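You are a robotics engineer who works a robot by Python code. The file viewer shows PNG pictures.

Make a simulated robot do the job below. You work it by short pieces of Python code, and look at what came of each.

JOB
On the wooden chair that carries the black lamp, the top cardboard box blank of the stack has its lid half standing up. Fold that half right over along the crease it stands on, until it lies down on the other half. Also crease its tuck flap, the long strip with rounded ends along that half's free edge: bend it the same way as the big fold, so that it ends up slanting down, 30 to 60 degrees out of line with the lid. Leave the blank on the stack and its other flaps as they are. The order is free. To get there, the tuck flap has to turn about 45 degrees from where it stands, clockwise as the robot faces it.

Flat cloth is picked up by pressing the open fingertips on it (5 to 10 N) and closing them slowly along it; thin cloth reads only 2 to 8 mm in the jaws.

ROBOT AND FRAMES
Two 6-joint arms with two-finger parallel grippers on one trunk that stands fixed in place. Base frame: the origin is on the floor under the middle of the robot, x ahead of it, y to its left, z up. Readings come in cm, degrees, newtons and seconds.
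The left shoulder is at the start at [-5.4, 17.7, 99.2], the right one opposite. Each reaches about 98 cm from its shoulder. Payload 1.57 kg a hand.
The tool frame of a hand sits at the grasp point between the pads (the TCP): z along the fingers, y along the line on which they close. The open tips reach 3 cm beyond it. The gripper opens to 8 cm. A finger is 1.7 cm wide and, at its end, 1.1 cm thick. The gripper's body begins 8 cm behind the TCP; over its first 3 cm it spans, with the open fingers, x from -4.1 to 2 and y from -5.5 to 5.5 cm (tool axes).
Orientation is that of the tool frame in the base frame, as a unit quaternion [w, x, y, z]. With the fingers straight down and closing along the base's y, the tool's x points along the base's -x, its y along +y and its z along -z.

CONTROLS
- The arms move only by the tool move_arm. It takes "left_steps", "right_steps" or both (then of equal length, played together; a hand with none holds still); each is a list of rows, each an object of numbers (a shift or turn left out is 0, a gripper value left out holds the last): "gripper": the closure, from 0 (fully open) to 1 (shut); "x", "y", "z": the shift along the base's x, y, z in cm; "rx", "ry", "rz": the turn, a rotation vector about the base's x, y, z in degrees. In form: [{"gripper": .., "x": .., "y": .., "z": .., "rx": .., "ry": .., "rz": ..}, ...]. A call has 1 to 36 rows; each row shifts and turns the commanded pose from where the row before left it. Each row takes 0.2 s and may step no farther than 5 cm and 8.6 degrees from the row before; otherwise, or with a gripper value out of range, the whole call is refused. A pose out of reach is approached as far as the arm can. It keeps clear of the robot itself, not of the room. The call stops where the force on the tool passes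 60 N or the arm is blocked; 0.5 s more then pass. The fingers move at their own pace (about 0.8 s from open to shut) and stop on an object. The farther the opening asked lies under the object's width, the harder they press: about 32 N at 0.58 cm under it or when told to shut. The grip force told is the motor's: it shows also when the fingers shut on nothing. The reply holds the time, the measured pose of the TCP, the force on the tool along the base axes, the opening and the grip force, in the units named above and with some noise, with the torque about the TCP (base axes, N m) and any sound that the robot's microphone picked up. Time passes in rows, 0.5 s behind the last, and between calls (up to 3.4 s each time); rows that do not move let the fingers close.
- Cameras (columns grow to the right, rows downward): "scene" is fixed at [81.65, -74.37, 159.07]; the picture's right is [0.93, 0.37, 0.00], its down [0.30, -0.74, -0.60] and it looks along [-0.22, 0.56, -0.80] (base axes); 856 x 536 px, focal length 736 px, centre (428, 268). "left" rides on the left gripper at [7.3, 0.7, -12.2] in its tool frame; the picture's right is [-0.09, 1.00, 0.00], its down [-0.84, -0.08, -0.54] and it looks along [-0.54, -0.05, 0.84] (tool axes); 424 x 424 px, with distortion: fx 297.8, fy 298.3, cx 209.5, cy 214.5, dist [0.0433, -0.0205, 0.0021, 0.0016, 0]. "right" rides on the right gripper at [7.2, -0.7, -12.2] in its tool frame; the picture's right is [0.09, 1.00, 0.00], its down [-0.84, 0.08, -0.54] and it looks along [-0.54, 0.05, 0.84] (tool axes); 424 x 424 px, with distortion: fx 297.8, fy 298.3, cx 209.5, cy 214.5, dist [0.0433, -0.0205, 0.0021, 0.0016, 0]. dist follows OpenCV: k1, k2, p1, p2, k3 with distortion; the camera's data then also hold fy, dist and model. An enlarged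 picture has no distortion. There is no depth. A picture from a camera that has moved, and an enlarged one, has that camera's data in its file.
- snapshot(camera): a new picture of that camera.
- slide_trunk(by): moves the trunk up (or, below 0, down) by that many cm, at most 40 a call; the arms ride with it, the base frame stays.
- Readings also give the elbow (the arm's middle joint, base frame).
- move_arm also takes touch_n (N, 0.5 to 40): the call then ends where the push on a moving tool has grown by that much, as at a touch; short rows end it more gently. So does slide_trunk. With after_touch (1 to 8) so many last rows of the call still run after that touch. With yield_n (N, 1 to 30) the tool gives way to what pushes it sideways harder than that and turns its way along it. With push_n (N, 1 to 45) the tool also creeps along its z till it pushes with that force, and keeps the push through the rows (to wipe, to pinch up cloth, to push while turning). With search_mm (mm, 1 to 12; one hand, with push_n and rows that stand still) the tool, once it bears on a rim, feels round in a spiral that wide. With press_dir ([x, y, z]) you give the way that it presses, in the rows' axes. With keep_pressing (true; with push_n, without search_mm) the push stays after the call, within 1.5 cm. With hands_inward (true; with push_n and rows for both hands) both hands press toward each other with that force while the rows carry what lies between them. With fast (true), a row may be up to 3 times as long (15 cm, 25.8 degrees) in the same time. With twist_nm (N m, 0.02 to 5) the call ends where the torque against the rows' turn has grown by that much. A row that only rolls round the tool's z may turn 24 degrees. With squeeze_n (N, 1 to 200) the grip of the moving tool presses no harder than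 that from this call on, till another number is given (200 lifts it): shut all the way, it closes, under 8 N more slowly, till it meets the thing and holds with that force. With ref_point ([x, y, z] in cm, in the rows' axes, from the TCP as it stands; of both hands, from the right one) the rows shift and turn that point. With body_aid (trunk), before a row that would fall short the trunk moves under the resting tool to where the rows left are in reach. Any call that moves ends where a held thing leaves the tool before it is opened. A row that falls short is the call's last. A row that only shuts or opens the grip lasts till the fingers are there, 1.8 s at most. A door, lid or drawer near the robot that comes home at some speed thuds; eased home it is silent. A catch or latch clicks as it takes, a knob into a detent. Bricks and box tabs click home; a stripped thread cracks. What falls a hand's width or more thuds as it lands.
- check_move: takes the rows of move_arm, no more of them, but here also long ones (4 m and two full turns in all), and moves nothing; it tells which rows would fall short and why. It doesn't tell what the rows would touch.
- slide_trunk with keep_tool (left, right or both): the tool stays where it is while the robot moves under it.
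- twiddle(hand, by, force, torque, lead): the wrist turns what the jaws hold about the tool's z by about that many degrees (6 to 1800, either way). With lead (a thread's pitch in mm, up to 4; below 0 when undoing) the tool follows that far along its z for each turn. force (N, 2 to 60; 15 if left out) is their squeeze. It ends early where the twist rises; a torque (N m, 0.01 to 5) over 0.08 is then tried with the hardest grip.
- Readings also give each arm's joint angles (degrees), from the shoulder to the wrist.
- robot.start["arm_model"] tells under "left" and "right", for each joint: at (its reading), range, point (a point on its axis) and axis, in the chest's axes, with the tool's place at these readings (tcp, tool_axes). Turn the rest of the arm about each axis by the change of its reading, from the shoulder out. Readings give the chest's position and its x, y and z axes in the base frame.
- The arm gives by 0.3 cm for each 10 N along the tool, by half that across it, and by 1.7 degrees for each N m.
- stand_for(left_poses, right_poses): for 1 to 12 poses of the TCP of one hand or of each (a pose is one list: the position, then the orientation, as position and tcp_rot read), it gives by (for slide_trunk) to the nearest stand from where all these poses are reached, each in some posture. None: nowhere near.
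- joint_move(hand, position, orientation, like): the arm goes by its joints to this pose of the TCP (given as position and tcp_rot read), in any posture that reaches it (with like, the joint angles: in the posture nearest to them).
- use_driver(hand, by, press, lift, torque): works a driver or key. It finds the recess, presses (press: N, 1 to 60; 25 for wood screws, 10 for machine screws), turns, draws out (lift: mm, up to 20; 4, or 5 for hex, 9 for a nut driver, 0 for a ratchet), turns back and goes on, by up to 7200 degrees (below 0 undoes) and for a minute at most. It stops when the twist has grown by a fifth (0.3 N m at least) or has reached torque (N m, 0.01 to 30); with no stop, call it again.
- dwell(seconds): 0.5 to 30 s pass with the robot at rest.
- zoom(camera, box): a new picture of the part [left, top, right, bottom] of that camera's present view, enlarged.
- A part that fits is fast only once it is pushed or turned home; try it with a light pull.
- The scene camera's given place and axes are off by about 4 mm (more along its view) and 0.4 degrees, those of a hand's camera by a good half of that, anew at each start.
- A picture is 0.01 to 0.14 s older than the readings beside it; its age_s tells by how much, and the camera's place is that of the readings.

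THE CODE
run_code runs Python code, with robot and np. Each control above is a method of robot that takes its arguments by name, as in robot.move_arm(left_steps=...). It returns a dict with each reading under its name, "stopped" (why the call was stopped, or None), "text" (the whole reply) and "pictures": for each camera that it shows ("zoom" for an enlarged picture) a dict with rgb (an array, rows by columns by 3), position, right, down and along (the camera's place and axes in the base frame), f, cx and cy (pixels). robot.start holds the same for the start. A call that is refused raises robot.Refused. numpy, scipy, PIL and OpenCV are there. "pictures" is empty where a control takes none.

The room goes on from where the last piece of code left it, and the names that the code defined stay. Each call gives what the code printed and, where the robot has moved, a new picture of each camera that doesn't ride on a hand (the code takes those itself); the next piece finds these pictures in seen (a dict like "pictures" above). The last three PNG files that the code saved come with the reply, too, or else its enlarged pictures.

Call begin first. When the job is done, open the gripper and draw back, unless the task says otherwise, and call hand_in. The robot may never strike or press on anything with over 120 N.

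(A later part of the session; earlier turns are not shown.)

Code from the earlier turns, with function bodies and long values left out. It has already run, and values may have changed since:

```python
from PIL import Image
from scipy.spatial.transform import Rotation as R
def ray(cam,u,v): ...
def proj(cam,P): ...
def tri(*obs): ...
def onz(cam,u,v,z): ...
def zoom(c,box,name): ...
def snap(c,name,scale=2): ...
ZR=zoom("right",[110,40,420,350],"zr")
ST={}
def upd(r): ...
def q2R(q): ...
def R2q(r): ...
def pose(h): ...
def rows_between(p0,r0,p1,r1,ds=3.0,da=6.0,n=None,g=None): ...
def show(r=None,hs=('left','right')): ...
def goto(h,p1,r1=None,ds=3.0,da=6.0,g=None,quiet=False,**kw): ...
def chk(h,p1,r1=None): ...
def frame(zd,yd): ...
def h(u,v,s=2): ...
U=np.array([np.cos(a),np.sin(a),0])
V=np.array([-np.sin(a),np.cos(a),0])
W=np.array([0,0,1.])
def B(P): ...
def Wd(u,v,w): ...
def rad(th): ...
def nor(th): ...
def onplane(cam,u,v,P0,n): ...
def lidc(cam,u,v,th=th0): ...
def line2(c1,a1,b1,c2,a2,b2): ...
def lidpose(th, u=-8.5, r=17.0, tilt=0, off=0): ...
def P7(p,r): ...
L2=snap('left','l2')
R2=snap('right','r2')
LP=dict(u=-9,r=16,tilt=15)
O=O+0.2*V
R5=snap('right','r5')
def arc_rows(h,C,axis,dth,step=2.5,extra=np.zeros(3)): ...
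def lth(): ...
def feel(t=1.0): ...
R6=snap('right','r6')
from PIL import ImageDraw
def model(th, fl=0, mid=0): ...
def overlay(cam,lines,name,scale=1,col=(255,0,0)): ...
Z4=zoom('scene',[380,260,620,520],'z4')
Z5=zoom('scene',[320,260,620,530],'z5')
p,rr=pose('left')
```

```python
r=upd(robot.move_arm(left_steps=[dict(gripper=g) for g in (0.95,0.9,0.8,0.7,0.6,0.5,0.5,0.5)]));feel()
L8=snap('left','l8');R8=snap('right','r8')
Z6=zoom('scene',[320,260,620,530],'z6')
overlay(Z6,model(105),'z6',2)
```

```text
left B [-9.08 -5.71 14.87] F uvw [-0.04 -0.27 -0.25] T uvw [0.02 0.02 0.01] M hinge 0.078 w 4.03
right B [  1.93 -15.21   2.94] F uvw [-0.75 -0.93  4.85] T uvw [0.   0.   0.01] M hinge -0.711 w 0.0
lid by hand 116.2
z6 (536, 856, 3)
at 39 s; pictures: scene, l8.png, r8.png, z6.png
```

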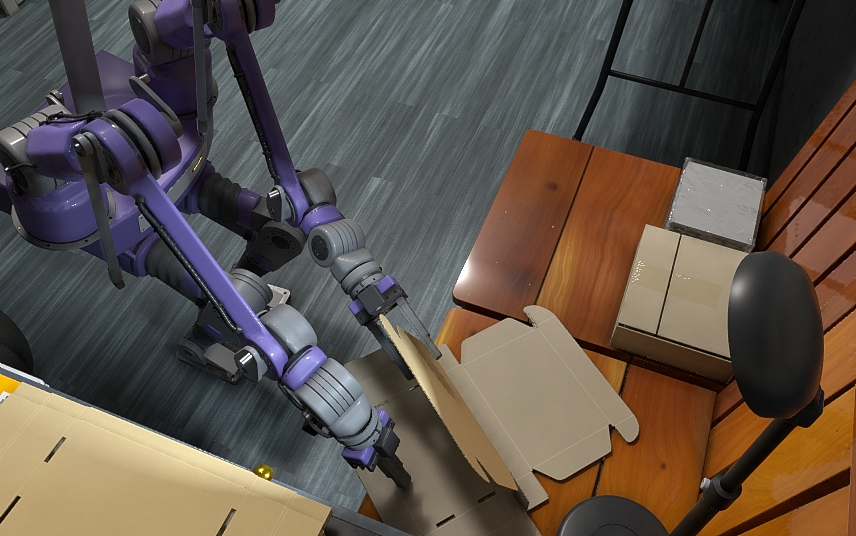

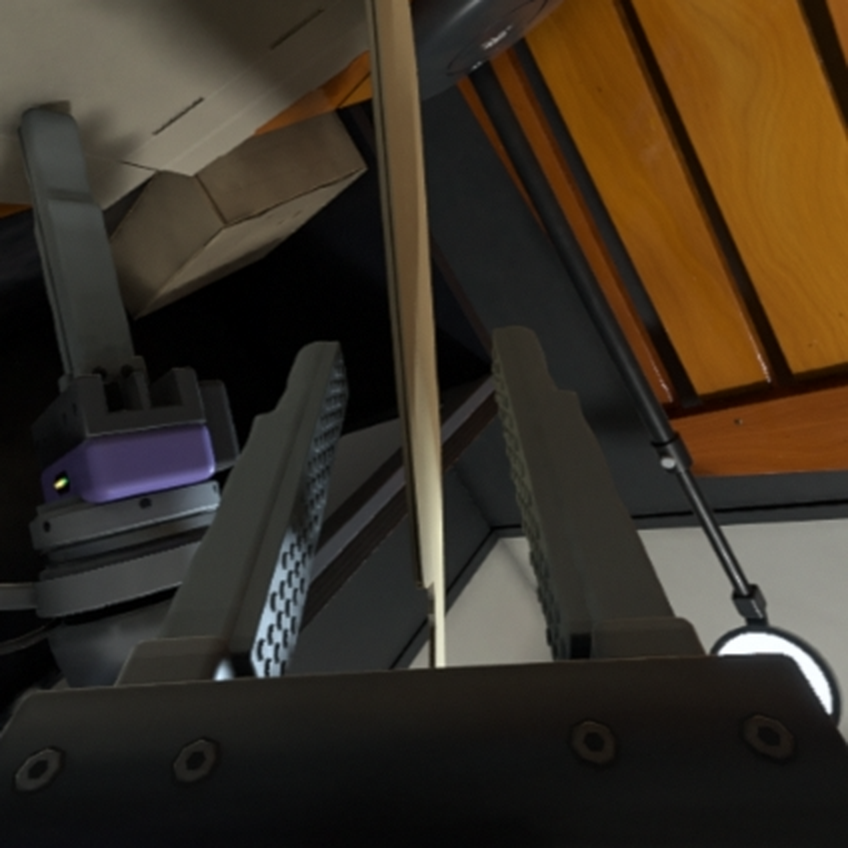

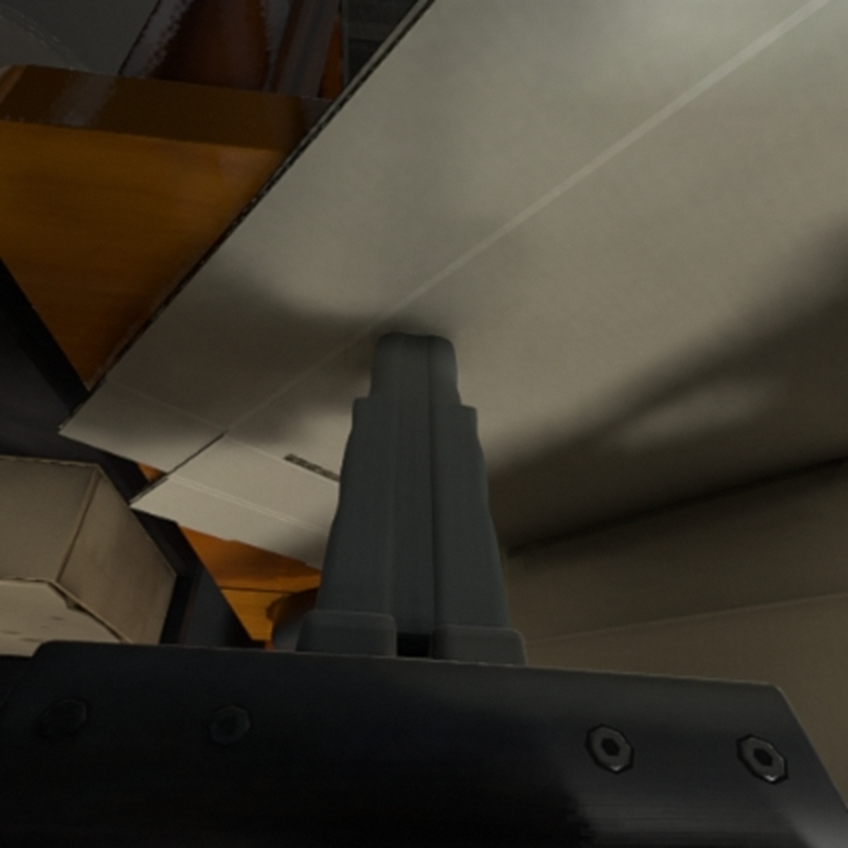

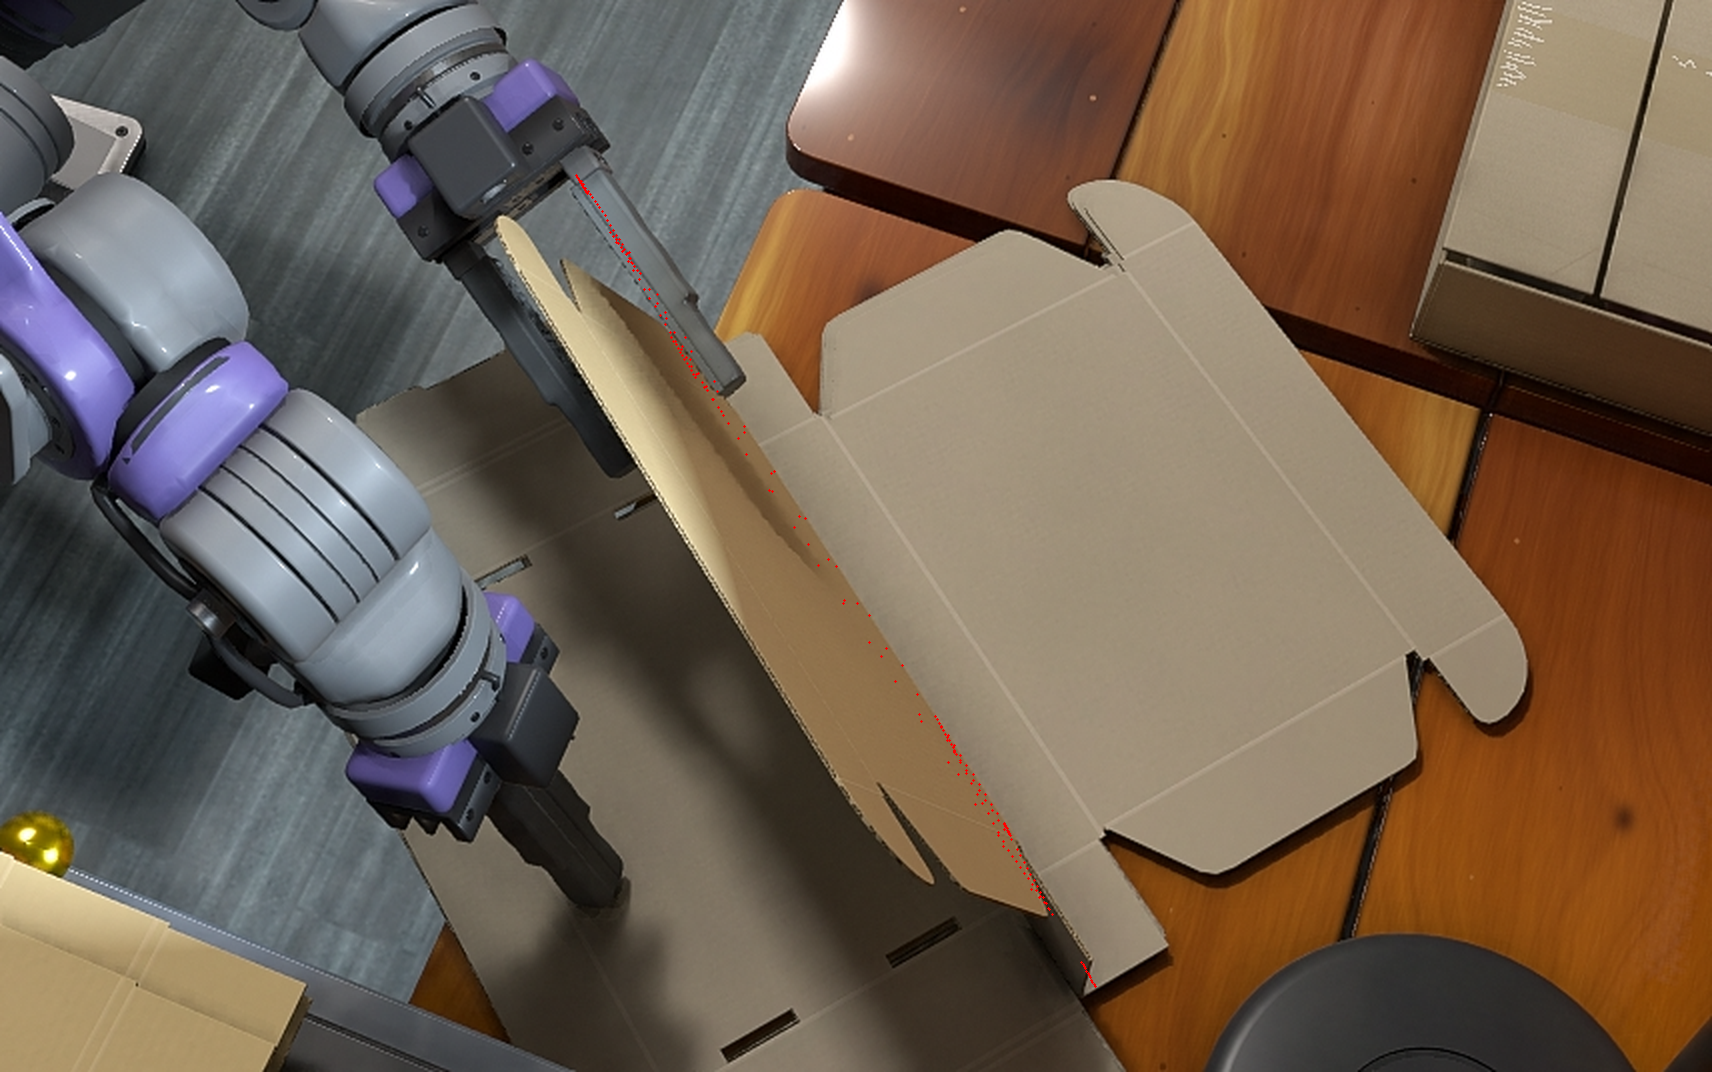

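```python
p,rr=pose('left')
r=goto('left',p-4*U,R.from_rotvec(-nor(115)*-4,degrees=True)*rr if False else lidpose(115,tilt=19)[1],ds=1,g=0.25)
print(B(pose('left')[0]))
pv,rv=lidpose(114,u=-26,r=11.5,tilt=33)
pm=lidpose(114,u=-22,r=14.5,tilt=26)
chk('left',*pm)
goto('left',*pm,ds=1.5,g=0.0);goto('left',pv,rv,ds=1.5)
L9=snap('left','l9')
overlay(L9,model(98,0,17),'l9o',2)
```

```text
left p [ 58.8  -22.49  61.7 ] z [ 0.82 -0.52 -0.24] y [0.57 0.71 0.41] F [-0.2, -0.3, -0.6] T [0.03, 0.04, 0.03] w 6.03 gf 0.0 
   j [-30.9, 43.3, 0.0, 135.2, 12.3, 1.9, -44.9] elb [19.15, 5.28, 95.34]
[-9.43 -6.08 14.9 ]
every row is in reach
left p [ 49.02 -14.38  59.99] z [ 0.81 -0.42 -0.4 ] y [0.57 0.71 0.41] F [-1.0, -0.2, 0.6] T [0.01, 0.0, 0.02] w 8.0 gf 0.2 
   j [-30.8, 31.7, 0.0, 148.7, -25.0, 12.2, -7.4] elb [15.48, 8.25, 100.56]
left p [ 46.73 -11.11  57.3 ] z [ 0.8  -0.35 -0.5 ] y [0.57 0.72 0.41] F [-0.1, 0.1, 0.0] T [0.01, 0.0, 0.0] w 8.0 gf 0.0 
   j [-30.2, 31.0, 0.0, 152.9, -26.8, 19.3, -5.6] elb [15.33, 9.04, 100.83]
at 44 s; pictures: scene, l9.png, l9o.png
```

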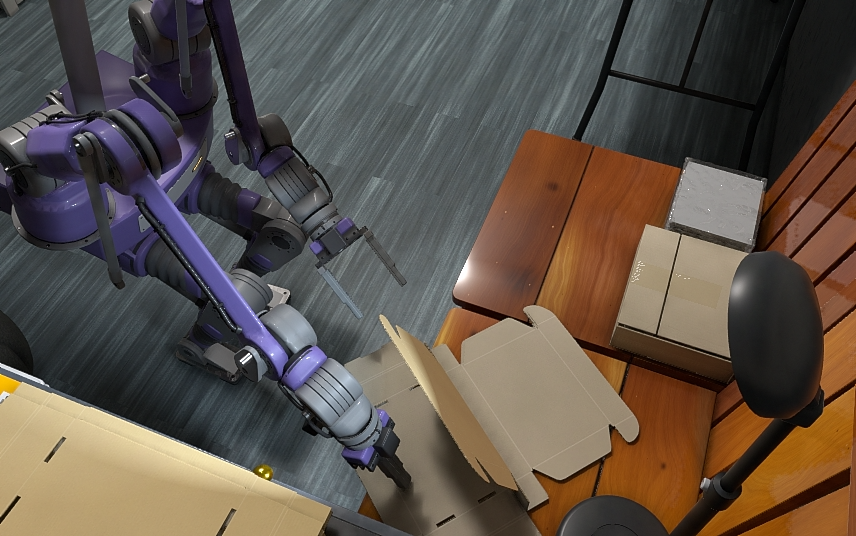

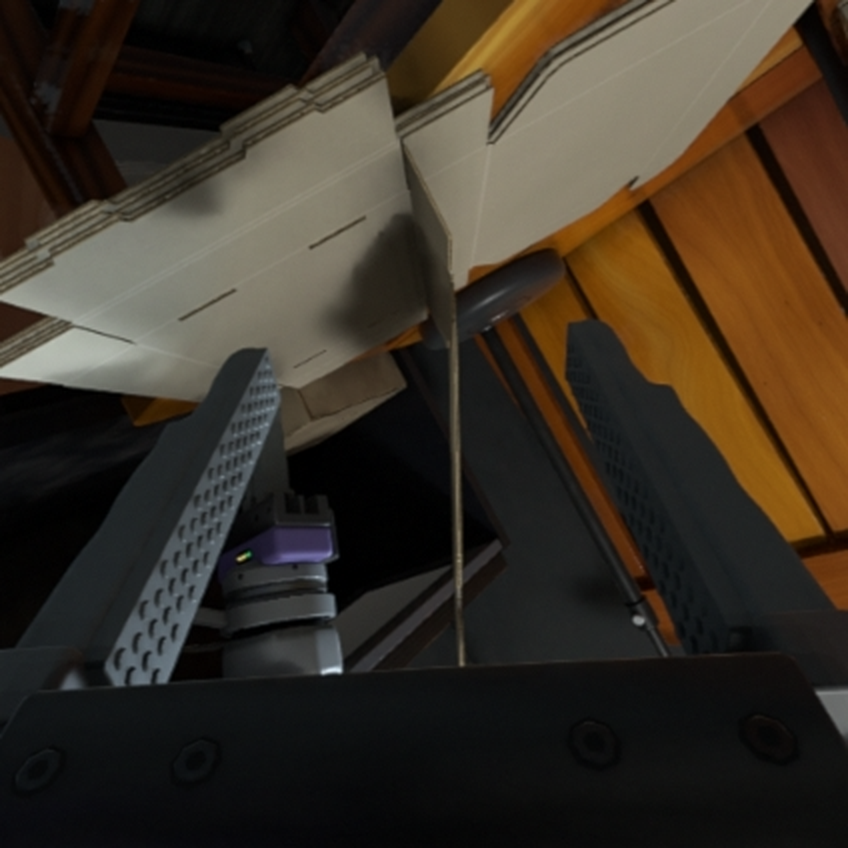

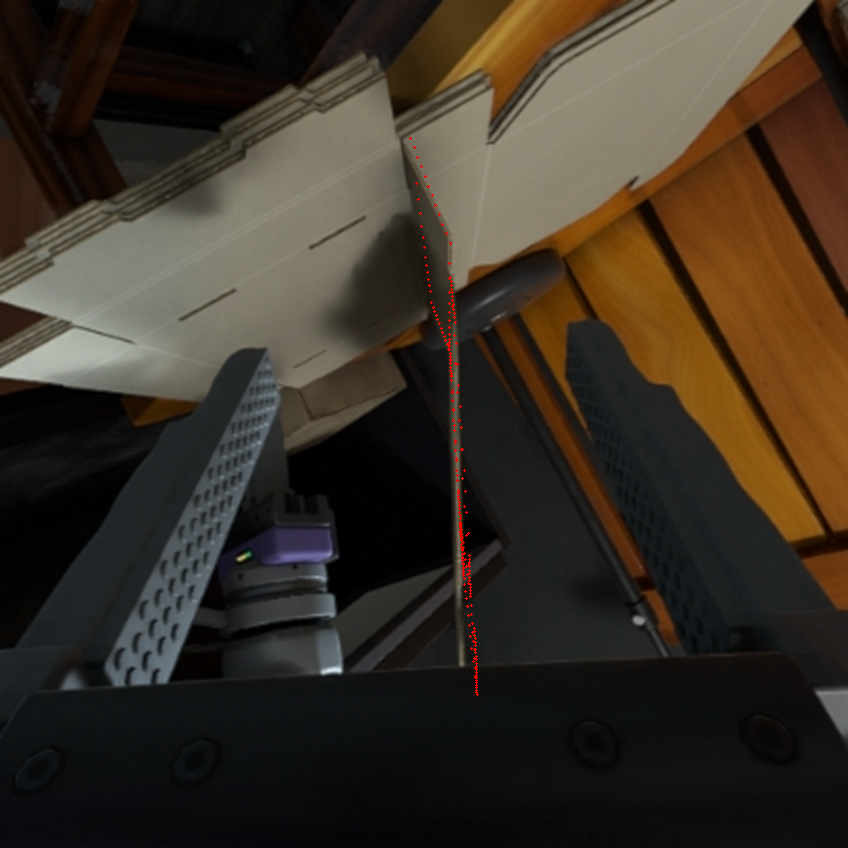

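```python
print(B(pose('left')[0]),B(pv),B(L9['position']))
def atu(cam,x,y,u): return B(onplane(cam,x,y,O+u*U,U))
ZL9=zoom('left',[160,10,280,130],'zl9')
Image.open('zl9.png').resize((848,848),Image.LANCZOS).save('zl9.png')
a_=atu(L9,*h(404,141),-15.5);b_=atu(L9,*h(450,243),-15.5);c_=atu(L9,*h(454,330),-14.2);d_=atu(L9,*h(461,655),-14.4)
ang=lambda a,b:np.degrees(np.arctan2(b[2]-a[2],b[1]-a[1]))%360
print(a_,b_,ang(a_,b_),np.linalg.norm(a_-b_));print(c_,d_,ang(c_,d_))
print('s2',B(tri((L9,*h(338,232)),(R2,*h(658,42)),(L2,*h(194,199)))[0]),'s1',B(tri((L9,*h(208,305)),(L2,*h(83,190)),(ZR,199,115))[0]))
print(B(onz(L9,*h(338,232),46.8)),B(onz(L9,*h(208,305),46.8)),B(onz(L9,*h(386,80),46.8)),B(onz(L9,*h(404,141),46.8)))
```

```text
[-25.96  -4.7   10.5 ] [-26.    -4.68  10.51] [-39.91  -4.38  11.29]
zl9 (424, 424, 3)
[-15.5   -0.3   -0.03] [-15.5   -0.63   4.54] 94.17228647703222 4.583082117096751
[-14.2   -2.06   7.55] [-14.4   -8.41  19.82] 117.35232982806383
s2 [-10.62  -4.38  -0.  ] s1 [-10.71 -11.77   0.05]
[-10.62  -4.45   0.  ] [-10.62 -11.88   0.  ] [-20.02  -0.62   0.  ] [-15.57  -0.31   0.  ]
at 44 s; pictures: zl9.png
```

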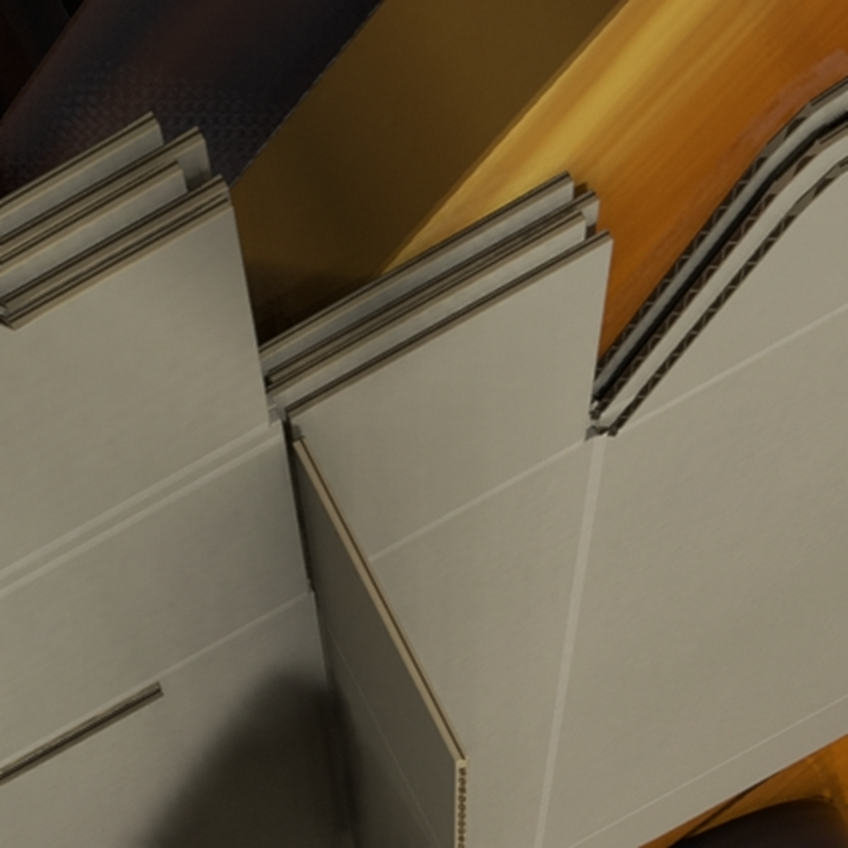

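```python
O=O-0.35*V
def lidpose2(bw,th,u=-10,r=14.5,tilt=25,off=0):
    p,rr=lidpose(th,u=u,r=r,tilt=tilt,off=off)
    return p+4.75*(rad(bw)-rad(th)),rr
def chkpath(hh,poses):
    p0,r0=pose(hh);rows=[]
    for p1,r1 in poses:
        rows+=rows_between(p0,r0,p1,r1,4.5,8);p0,r0=p1,r1
    print(len(rows),robot.check_move(**{hh+'_steps':rows})['text'])
pg,rg=lidpose2(94.2,117.3)
pre=pg-9*rg.as_matrix()[:,2]
chkpath('left',[(pre,rg),(pg,rg),lidpose2(117,117)]+[lidpose2(t,t) for t in range(122,156,5)])
goto('left',pre,rg,ds=1.5,g=0.4);goto('left',pg,rg,ds=1.0,g=0.5)
print(B(pose('left')[0]),B(pg))
L10=snap('left','l10');Z7=zoom('scene',[320,260,620,530],'z7')
```

```text
13 every row is in reach
left p [ 51.48 -17.81  63.54] z [ 0.83 -0.41 -0.38] y [0.55 0.7  0.45] F [-0.5, 0.2, 0.3] T [-0.02, 0.02, 0.02] w 4.79 gf 0.0 
   j [-33.7, 29.6, 0.0, 139.8, -42.0, 13.1, 7.3] elb [14.3, 8.22, 101.45]
left p [ 58.95 -21.34  60.25] z [ 0.83 -0.41 -0.37] y [0.55 0.69 0.46] F [0.1, -0.1, 0.2] T [0.0, -0.02, 0.02] w 4.07 gf 0.0 
   j [-32.1, 41.6, 0.0, 132.7, -37.5, 12.1, 2.2] elb [18.51, 5.1, 96.28]
[-10.03  -4.74  13.45] [-10.    -4.82  13.4 ]
z7 (536, 856, 3)
at 48 s; pictures: scene, l10.png, z7.png
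```

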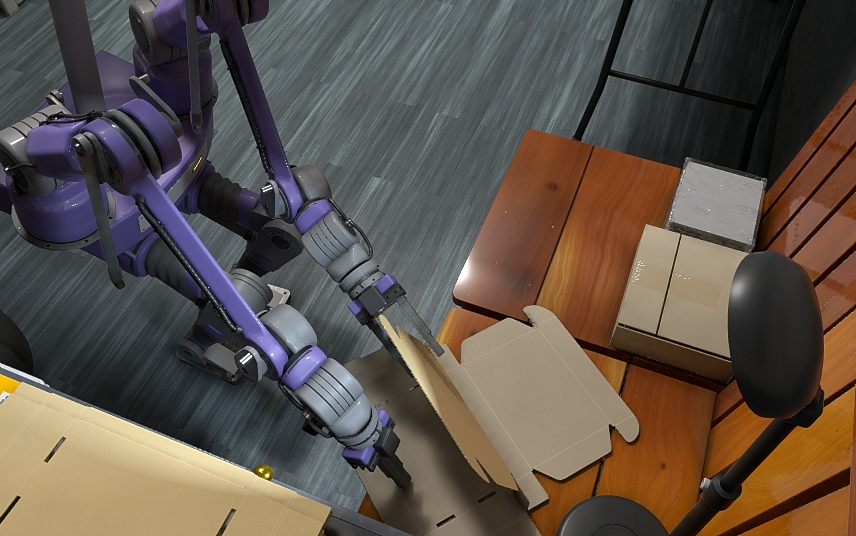

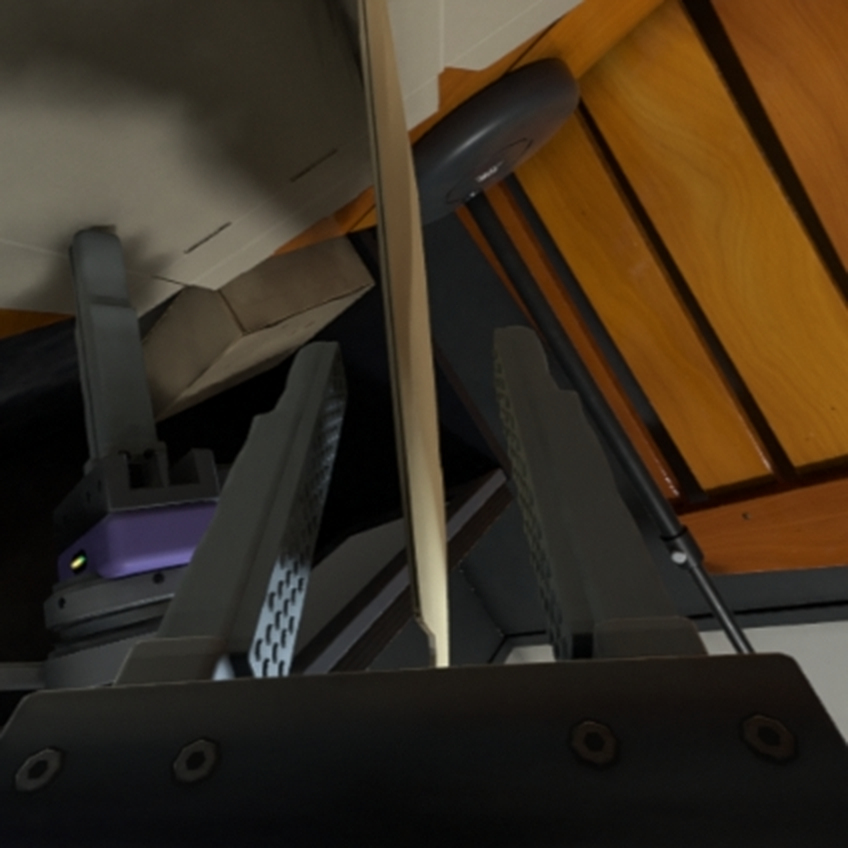

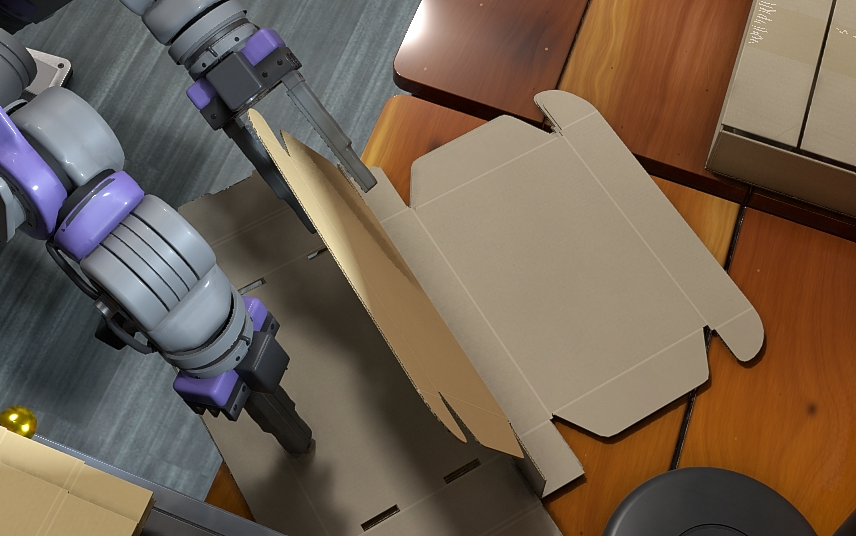

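```python
r=upd(robot.move_arm(right_steps=[{}]*4,push_n=8,press_dir=[0,0,-1],keep_pressing=True));print(r['stopped'])
r=upd(robot.move_arm(left_steps=[dict(gripper=g) for g in (0.6,0.7,0.8,0.87,0.92,0.96,1.0,1.0,1.0,1.0)],squeeze_n=28));feel()
def bw_rows(b0,b1,n):
    bs=np.linspace(b0,b1,n+1);rows=[]
    for i in range(n):
        d=4.75*(rad(bs[i+1])-rad(bs[i]));rows.append(dict(x=float(d[0]),y=float(d[1]),z=float(d[2])))
    return rows
r=upd(robot.move_arm(left_steps=bw_rows(94.2,106,6)));feel()
r=upd(robot.move_arm(left_steps=bw_rows(106,117.5,6)));feel()
L11=snap('left','l11');Z8=zoom('scene',[320,260,620,530],'z8');overlay(Z8,model(lth()),'z8',2)
```

```text
None
left B [-10.01  -4.73  13.47] F uvw [-0.53 -0.22 -0.04] T uvw [-0.09  0.03 -0.09] M hinge -0.058 w 0.12
right B [  2.11 -14.83   2.96] F uvw [-0.49 -0.93  7.11] T uvw [-0.04  0.   -0.03] M hinge -1.069 w 0.0
lid by hand 117.3
left B [-10.    -5.52  13.33] F uvw [0.05 1.13 1.63] T uvw [0.22 0.05 0.05] M hinge -0.021 w 0.12
right B [  2.11 -14.86   2.95] F uvw [ 0.76 -0.04  7.36] T uvw [ 0.07 -0.07  0.03] M hinge -1.022 w 0.0
lid by hand 117.8
left B [-10.09  -6.41  13.09] F uvw [ 1.1  -0.11  4.14] T uvw [0.26 0.01 0.06] M hinge 0.013 w 0.12
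right B [  2.09 -14.86   2.96] F uvw [ 0.81 -0.15  7.  ] T uvw [ 0.02 -0.05 -0.02] M hinge -1.013 w 0.0
lid by hand 117.9
z8 (536, 856, 3)
at 58 s; pictures: scene, l11.png, z8.png
```

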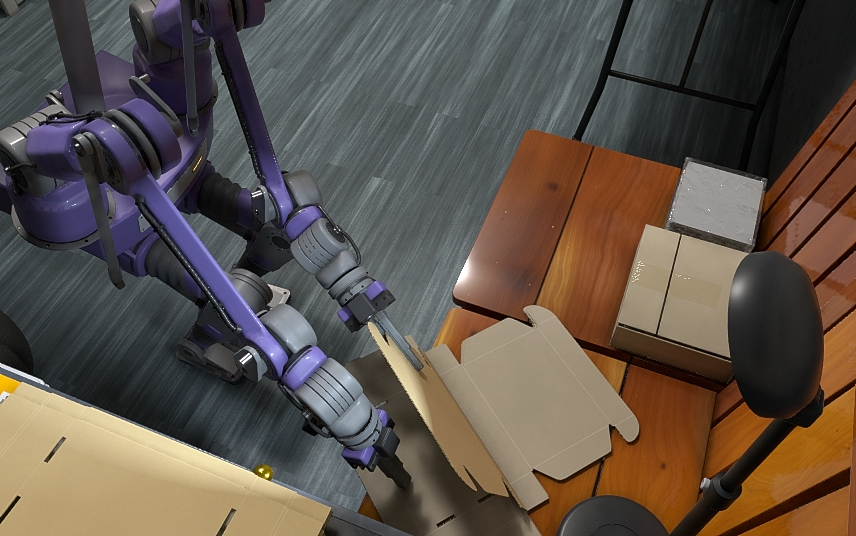

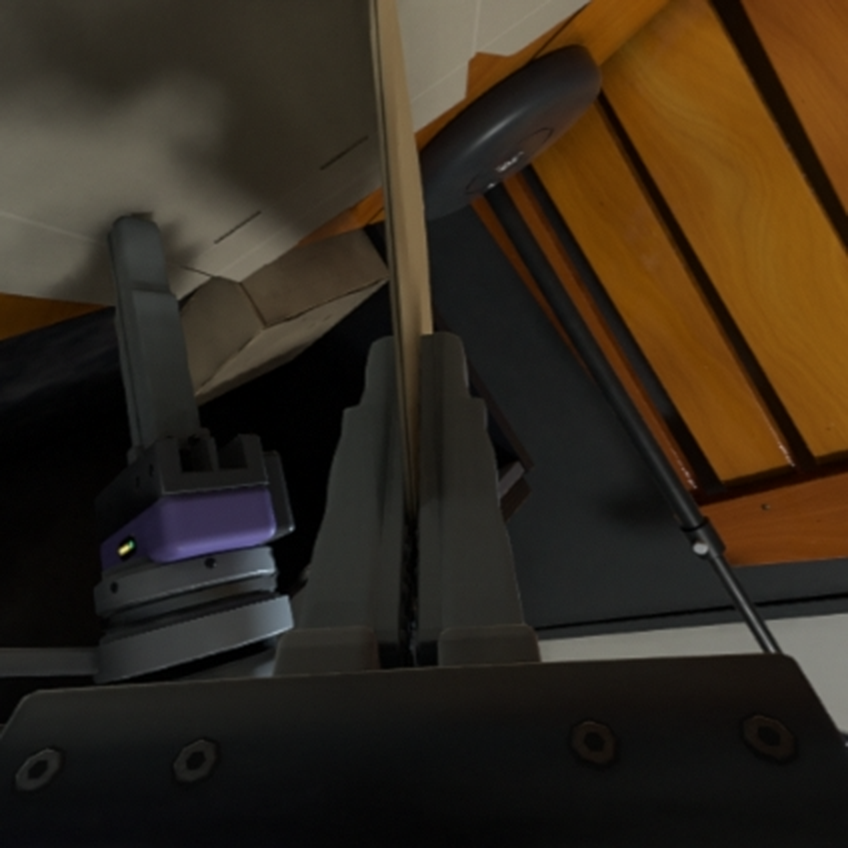

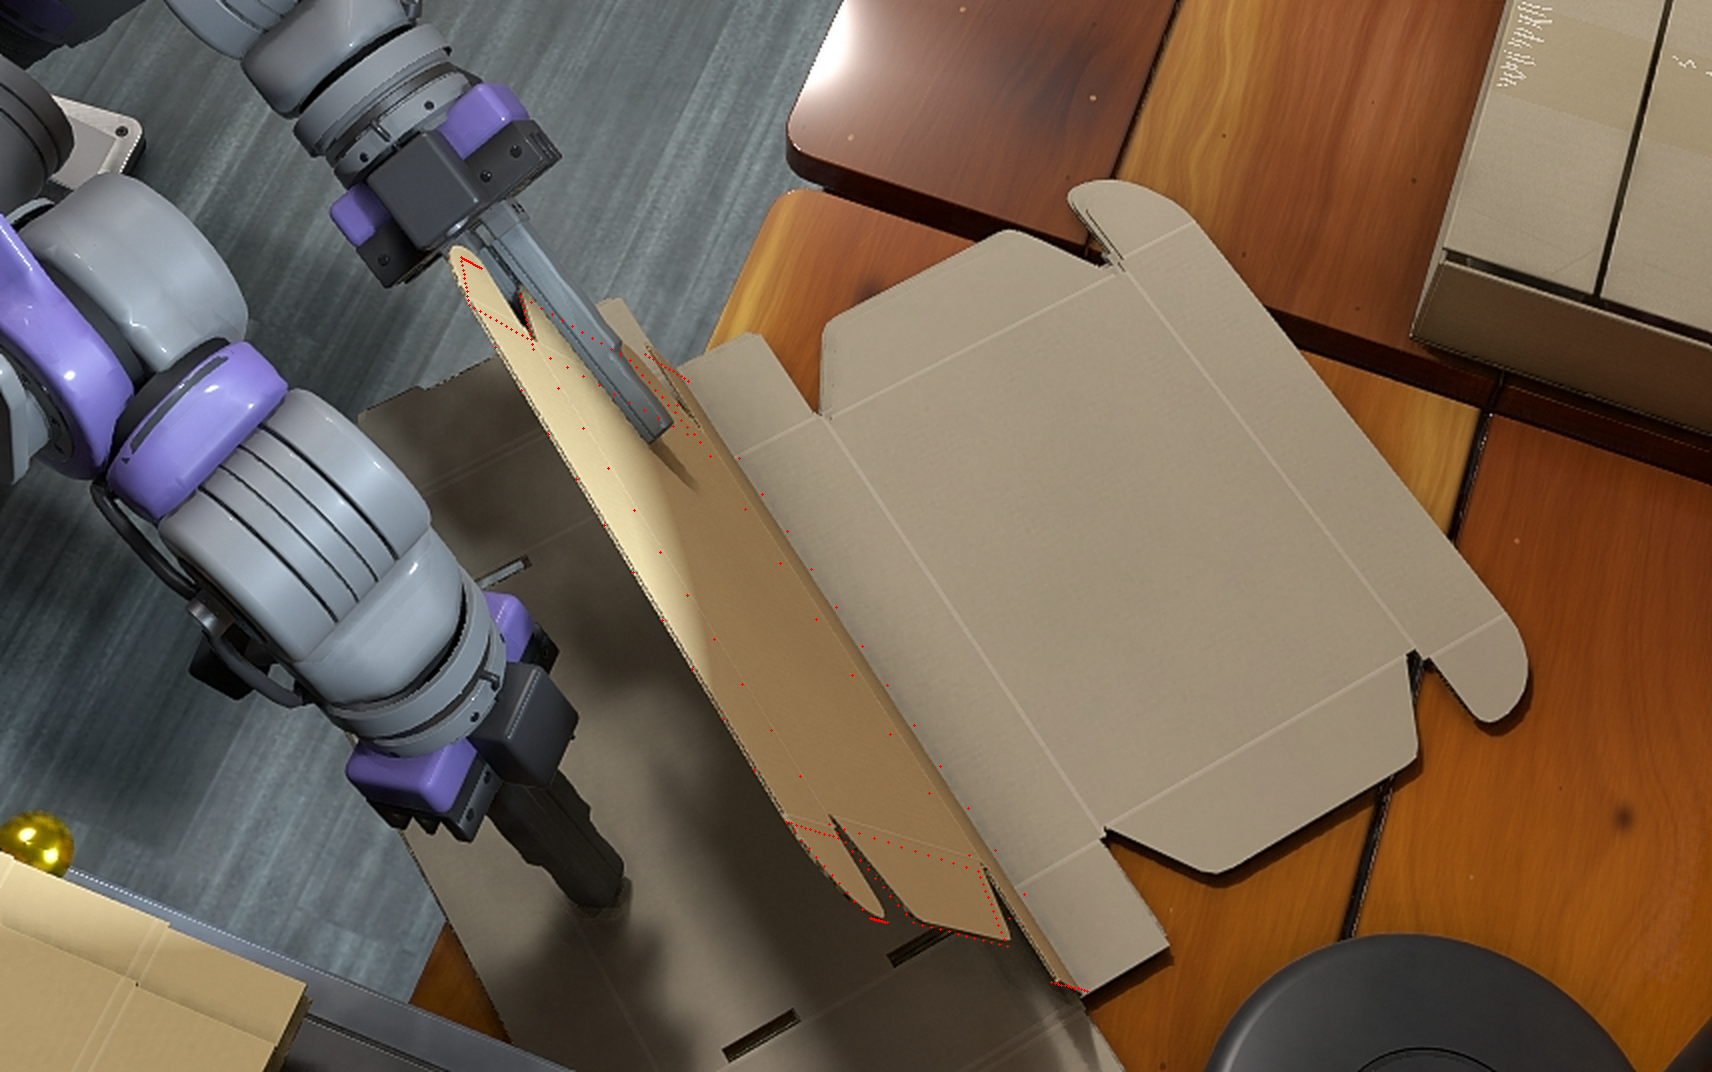

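```python
def shift(hh,d,n=4,**kw):
    d=np.array(d)/n
    return upd(robot.move_arm(**{hh+'_steps':[dict(x=float(d[0]),y=float(d[1]),z=float(d[2]))]*n},**kw))
shift('left',0.5*nor(117.5)+0.1*rad(117.5));feel()
L12=snap('left','l12');Z9=zoom('scene',[420,400,580,530],'z9');overlay(Z9,model(lth()),'z9o',1)
```

```text
left B [-9.95 -6.92 12.92] F uvw [-2.26  1.66  0.5 ] T uvw [ 0.2  -0.03  0.01] M hinge -0.047 w 0.12
right B [  2.1  -14.87   2.96] F uvw [ 0.85 -0.39  7.02] T uvw [ 0.01 -0.04  0.  ] M hinge -1.023 w 0.0
lid by hand 117.7
z9 (536, 856, 3)
at 60 s; pictures: scene, l12.png, z9.png, z9o.png
```

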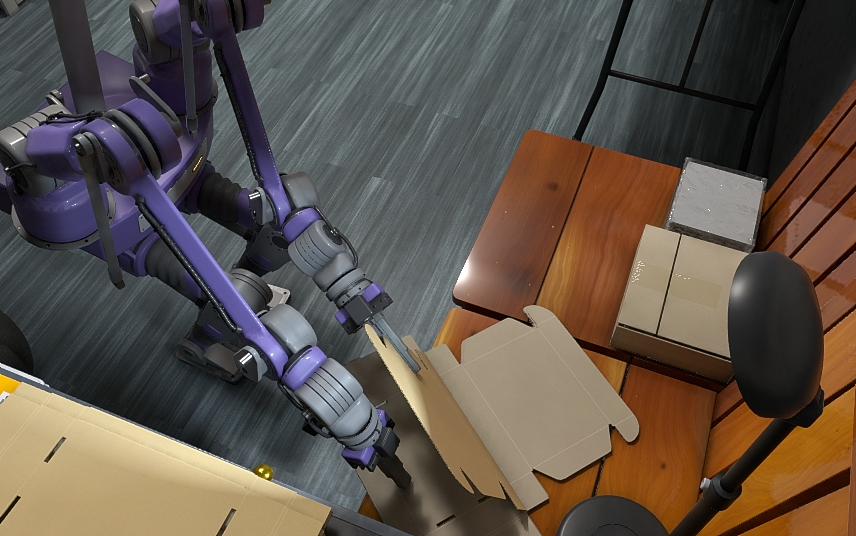

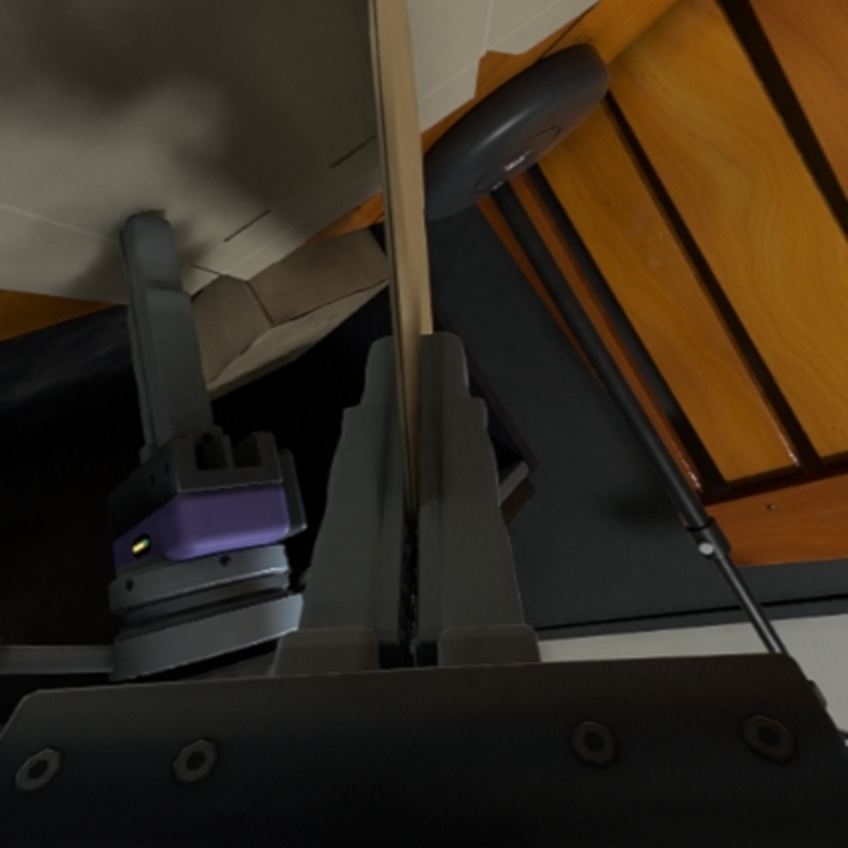

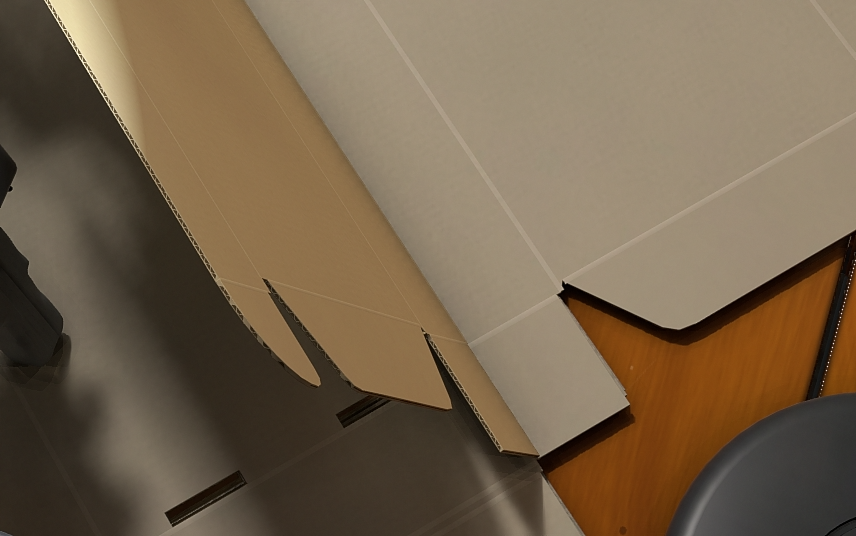

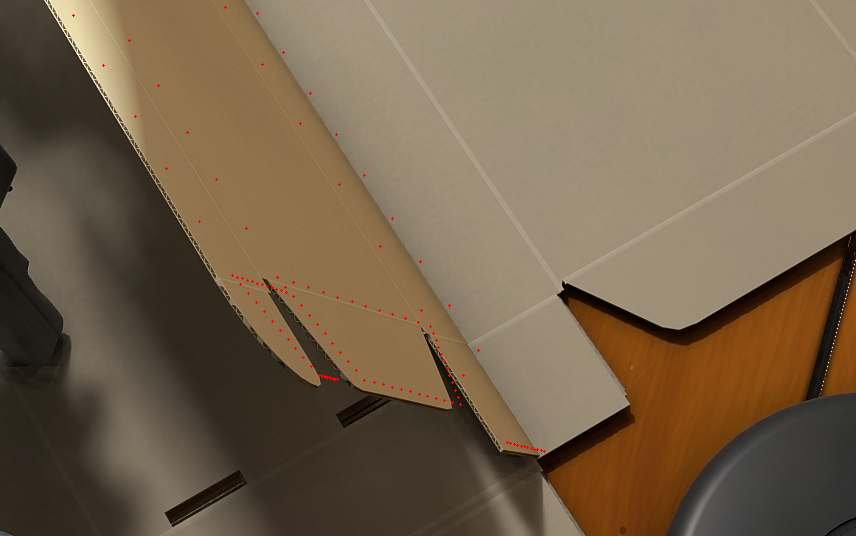

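```python
shift('right',[0,0,1.5],3);feel()
p,rr=pose('right')
TH=118.0
def flappose(fa,s=3.4,gap=0.0,u=0.0,th=None):
    th=TH if th is None else th
    T=O+20.2*rad(th)+u*U
    c=T+s*rad(th+fa)-(0.1+gap)*nor(th+fa)
    return c+1.1*V+3*W,frame([0,0,-1],V)
pf,rf=flappose(0,gap=1.0)
w1=(p+np.array([-4.5,-1,3]),rr);w2=(np.array([57.6,-37.8,76]),rr);w3=(np.array([pf[0],pf[1],76]),rf)
print(B(w1[0]),B(w2[0]),B(pf),pf)
chkpath('right',[w1,w2,w3,(pf,rf)]+[flappose(a) for a in range(0,61,10)])
goto('right',*w1,ds=2);goto('right',*w2,ds=2.5)
```

```text
left B [-9.92 -7.02 12.94] F uvw [-0.22 -0.04  1.36] T uvw [0.13 0.05 0.05] M hinge 0.036 w 0.12
right B [  2.06 -14.86   4.15] F uvw [ 0.1  -0.03 -0.17] T uvw [-0.01  0.01  0.  ] M hinge 0.020 w 0.0
lid by hand 117.7
[ -0.84 -18.45   7.15] [ -0.83 -18.45  29.2 ] [ 0.   -9.01 24.35] [ 64.13 -30.93  71.15]
22 right hand would fall short: row 13 (row 13: the arm is stretched; short by 0.5 cm and 2.0 degrees; another posture of the arm reaches the last pose; with body_aid the robot looks for a place from which the rows are in reach)
right p [ 57.63 -37.73  53.88] z [ 0.43 -0.   -0.9 ] y [-0.  1. -0.] F [-0.1, 0.0, -0.9] T [-0.02, 0.0, 0.02] w 0.0 gf 24.6 
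   j [20.5, 36.0, 0.0, 121.9, 15.7, 53.7, -25.9] elb [18.58, -25.09, 98.57]
right p [ 57.66 -37.83  76.06] z [ 0.43 -0.   -0.9 ] y [-0.    1.   -0.01] F [-0.3, -0.7, -1.0] T [-0.04, -0.01, -0.02] w 0.0 gf 24.9 
   j [22.6, 18.0, 0.0, 90.0, 17.1, 54.4, -28.3] elb [10.67, -21.74, 105.05]
at 65 s; pictures: scene
```

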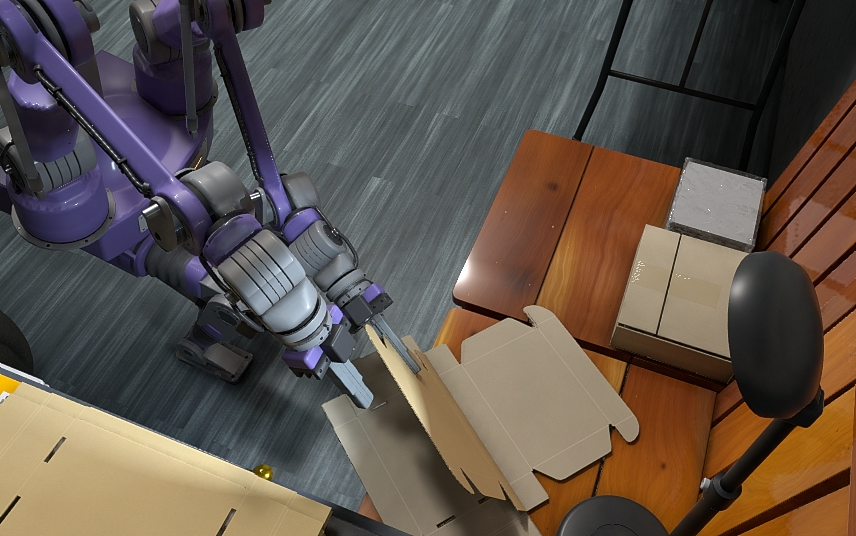

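```python
rf=frame(np.sin(np.radians(15))*U-np.cos(np.radians(15))*W,V);mf=rf.as_matrix()
def flappose(fa,s=3.4,gap=0.0,u=0.0,th=None):
    th=TH if th is None else th
    T=O+20.2*rad(th)+u*U
    c=T+s*rad(th+fa)-(0.1+gap)*nor(th+fa)
    return c+1.1*V-0.85*mf[:,0]-3*mf[:,2],rf
pf,_=flappose(0,gap=1.0)
w3=(np.array([pf[0],pf[1],75]),rf)
chkpath('right',[w3,(pf,rf)]+[flappose(a) for a in range(0,61,10)])
goto('right',*w3,ds=2);goto('right',pf,rf,ds=1);feel()
R13=snap('right','r13');L13=snap('left','l13');Z10=zoom('scene',[340,280,600,530],'z10')
```

```text
14 every row is in reach
right p [ 64.17 -31.11  74.98] z [ 0.2  -0.16 -0.97] y [0.63 0.78 0.  ] F [-0.1, 0.2, 0.0] T [0.01, -0.01, 0.0] w 0.0 gf 24.9 
   j [9.5, 34.1, 0.0, 76.9, -5.6, 63.5, 31.8] elb [18.56, -20.68, 98.73]
right p [ 64.09 -31.02  71.25] z [ 0.2  -0.16 -0.97] y [0.62 0.78 0.  ] F [0.0, 1.1, 0.6] T [0.01, 0.03, 0.0] w 0.0 gf 24.8 
   j [9.3, 34.5, 0.0, 83.3, -5.8, 63.4, 32.0] elb [19.03, -20.45, 98.93]
left B [-9.93 -7.03 12.93] F uvw [-0.23  0.1   1.83] T uvw [0.11 0.01 0.  ] M hinge -0.033 w 0.12
right B [ 0.02 -9.1  24.45] F uvw [ 0.03  0.22 -0.27] T uvw [ 0.03 -0.01 -0.01] M hinge 0.004 w 0.0
lid by hand 117.5
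z10 (536, 856, 3)
at 69 s; pictures: scene, r13.png, l13.png, z10.png
```

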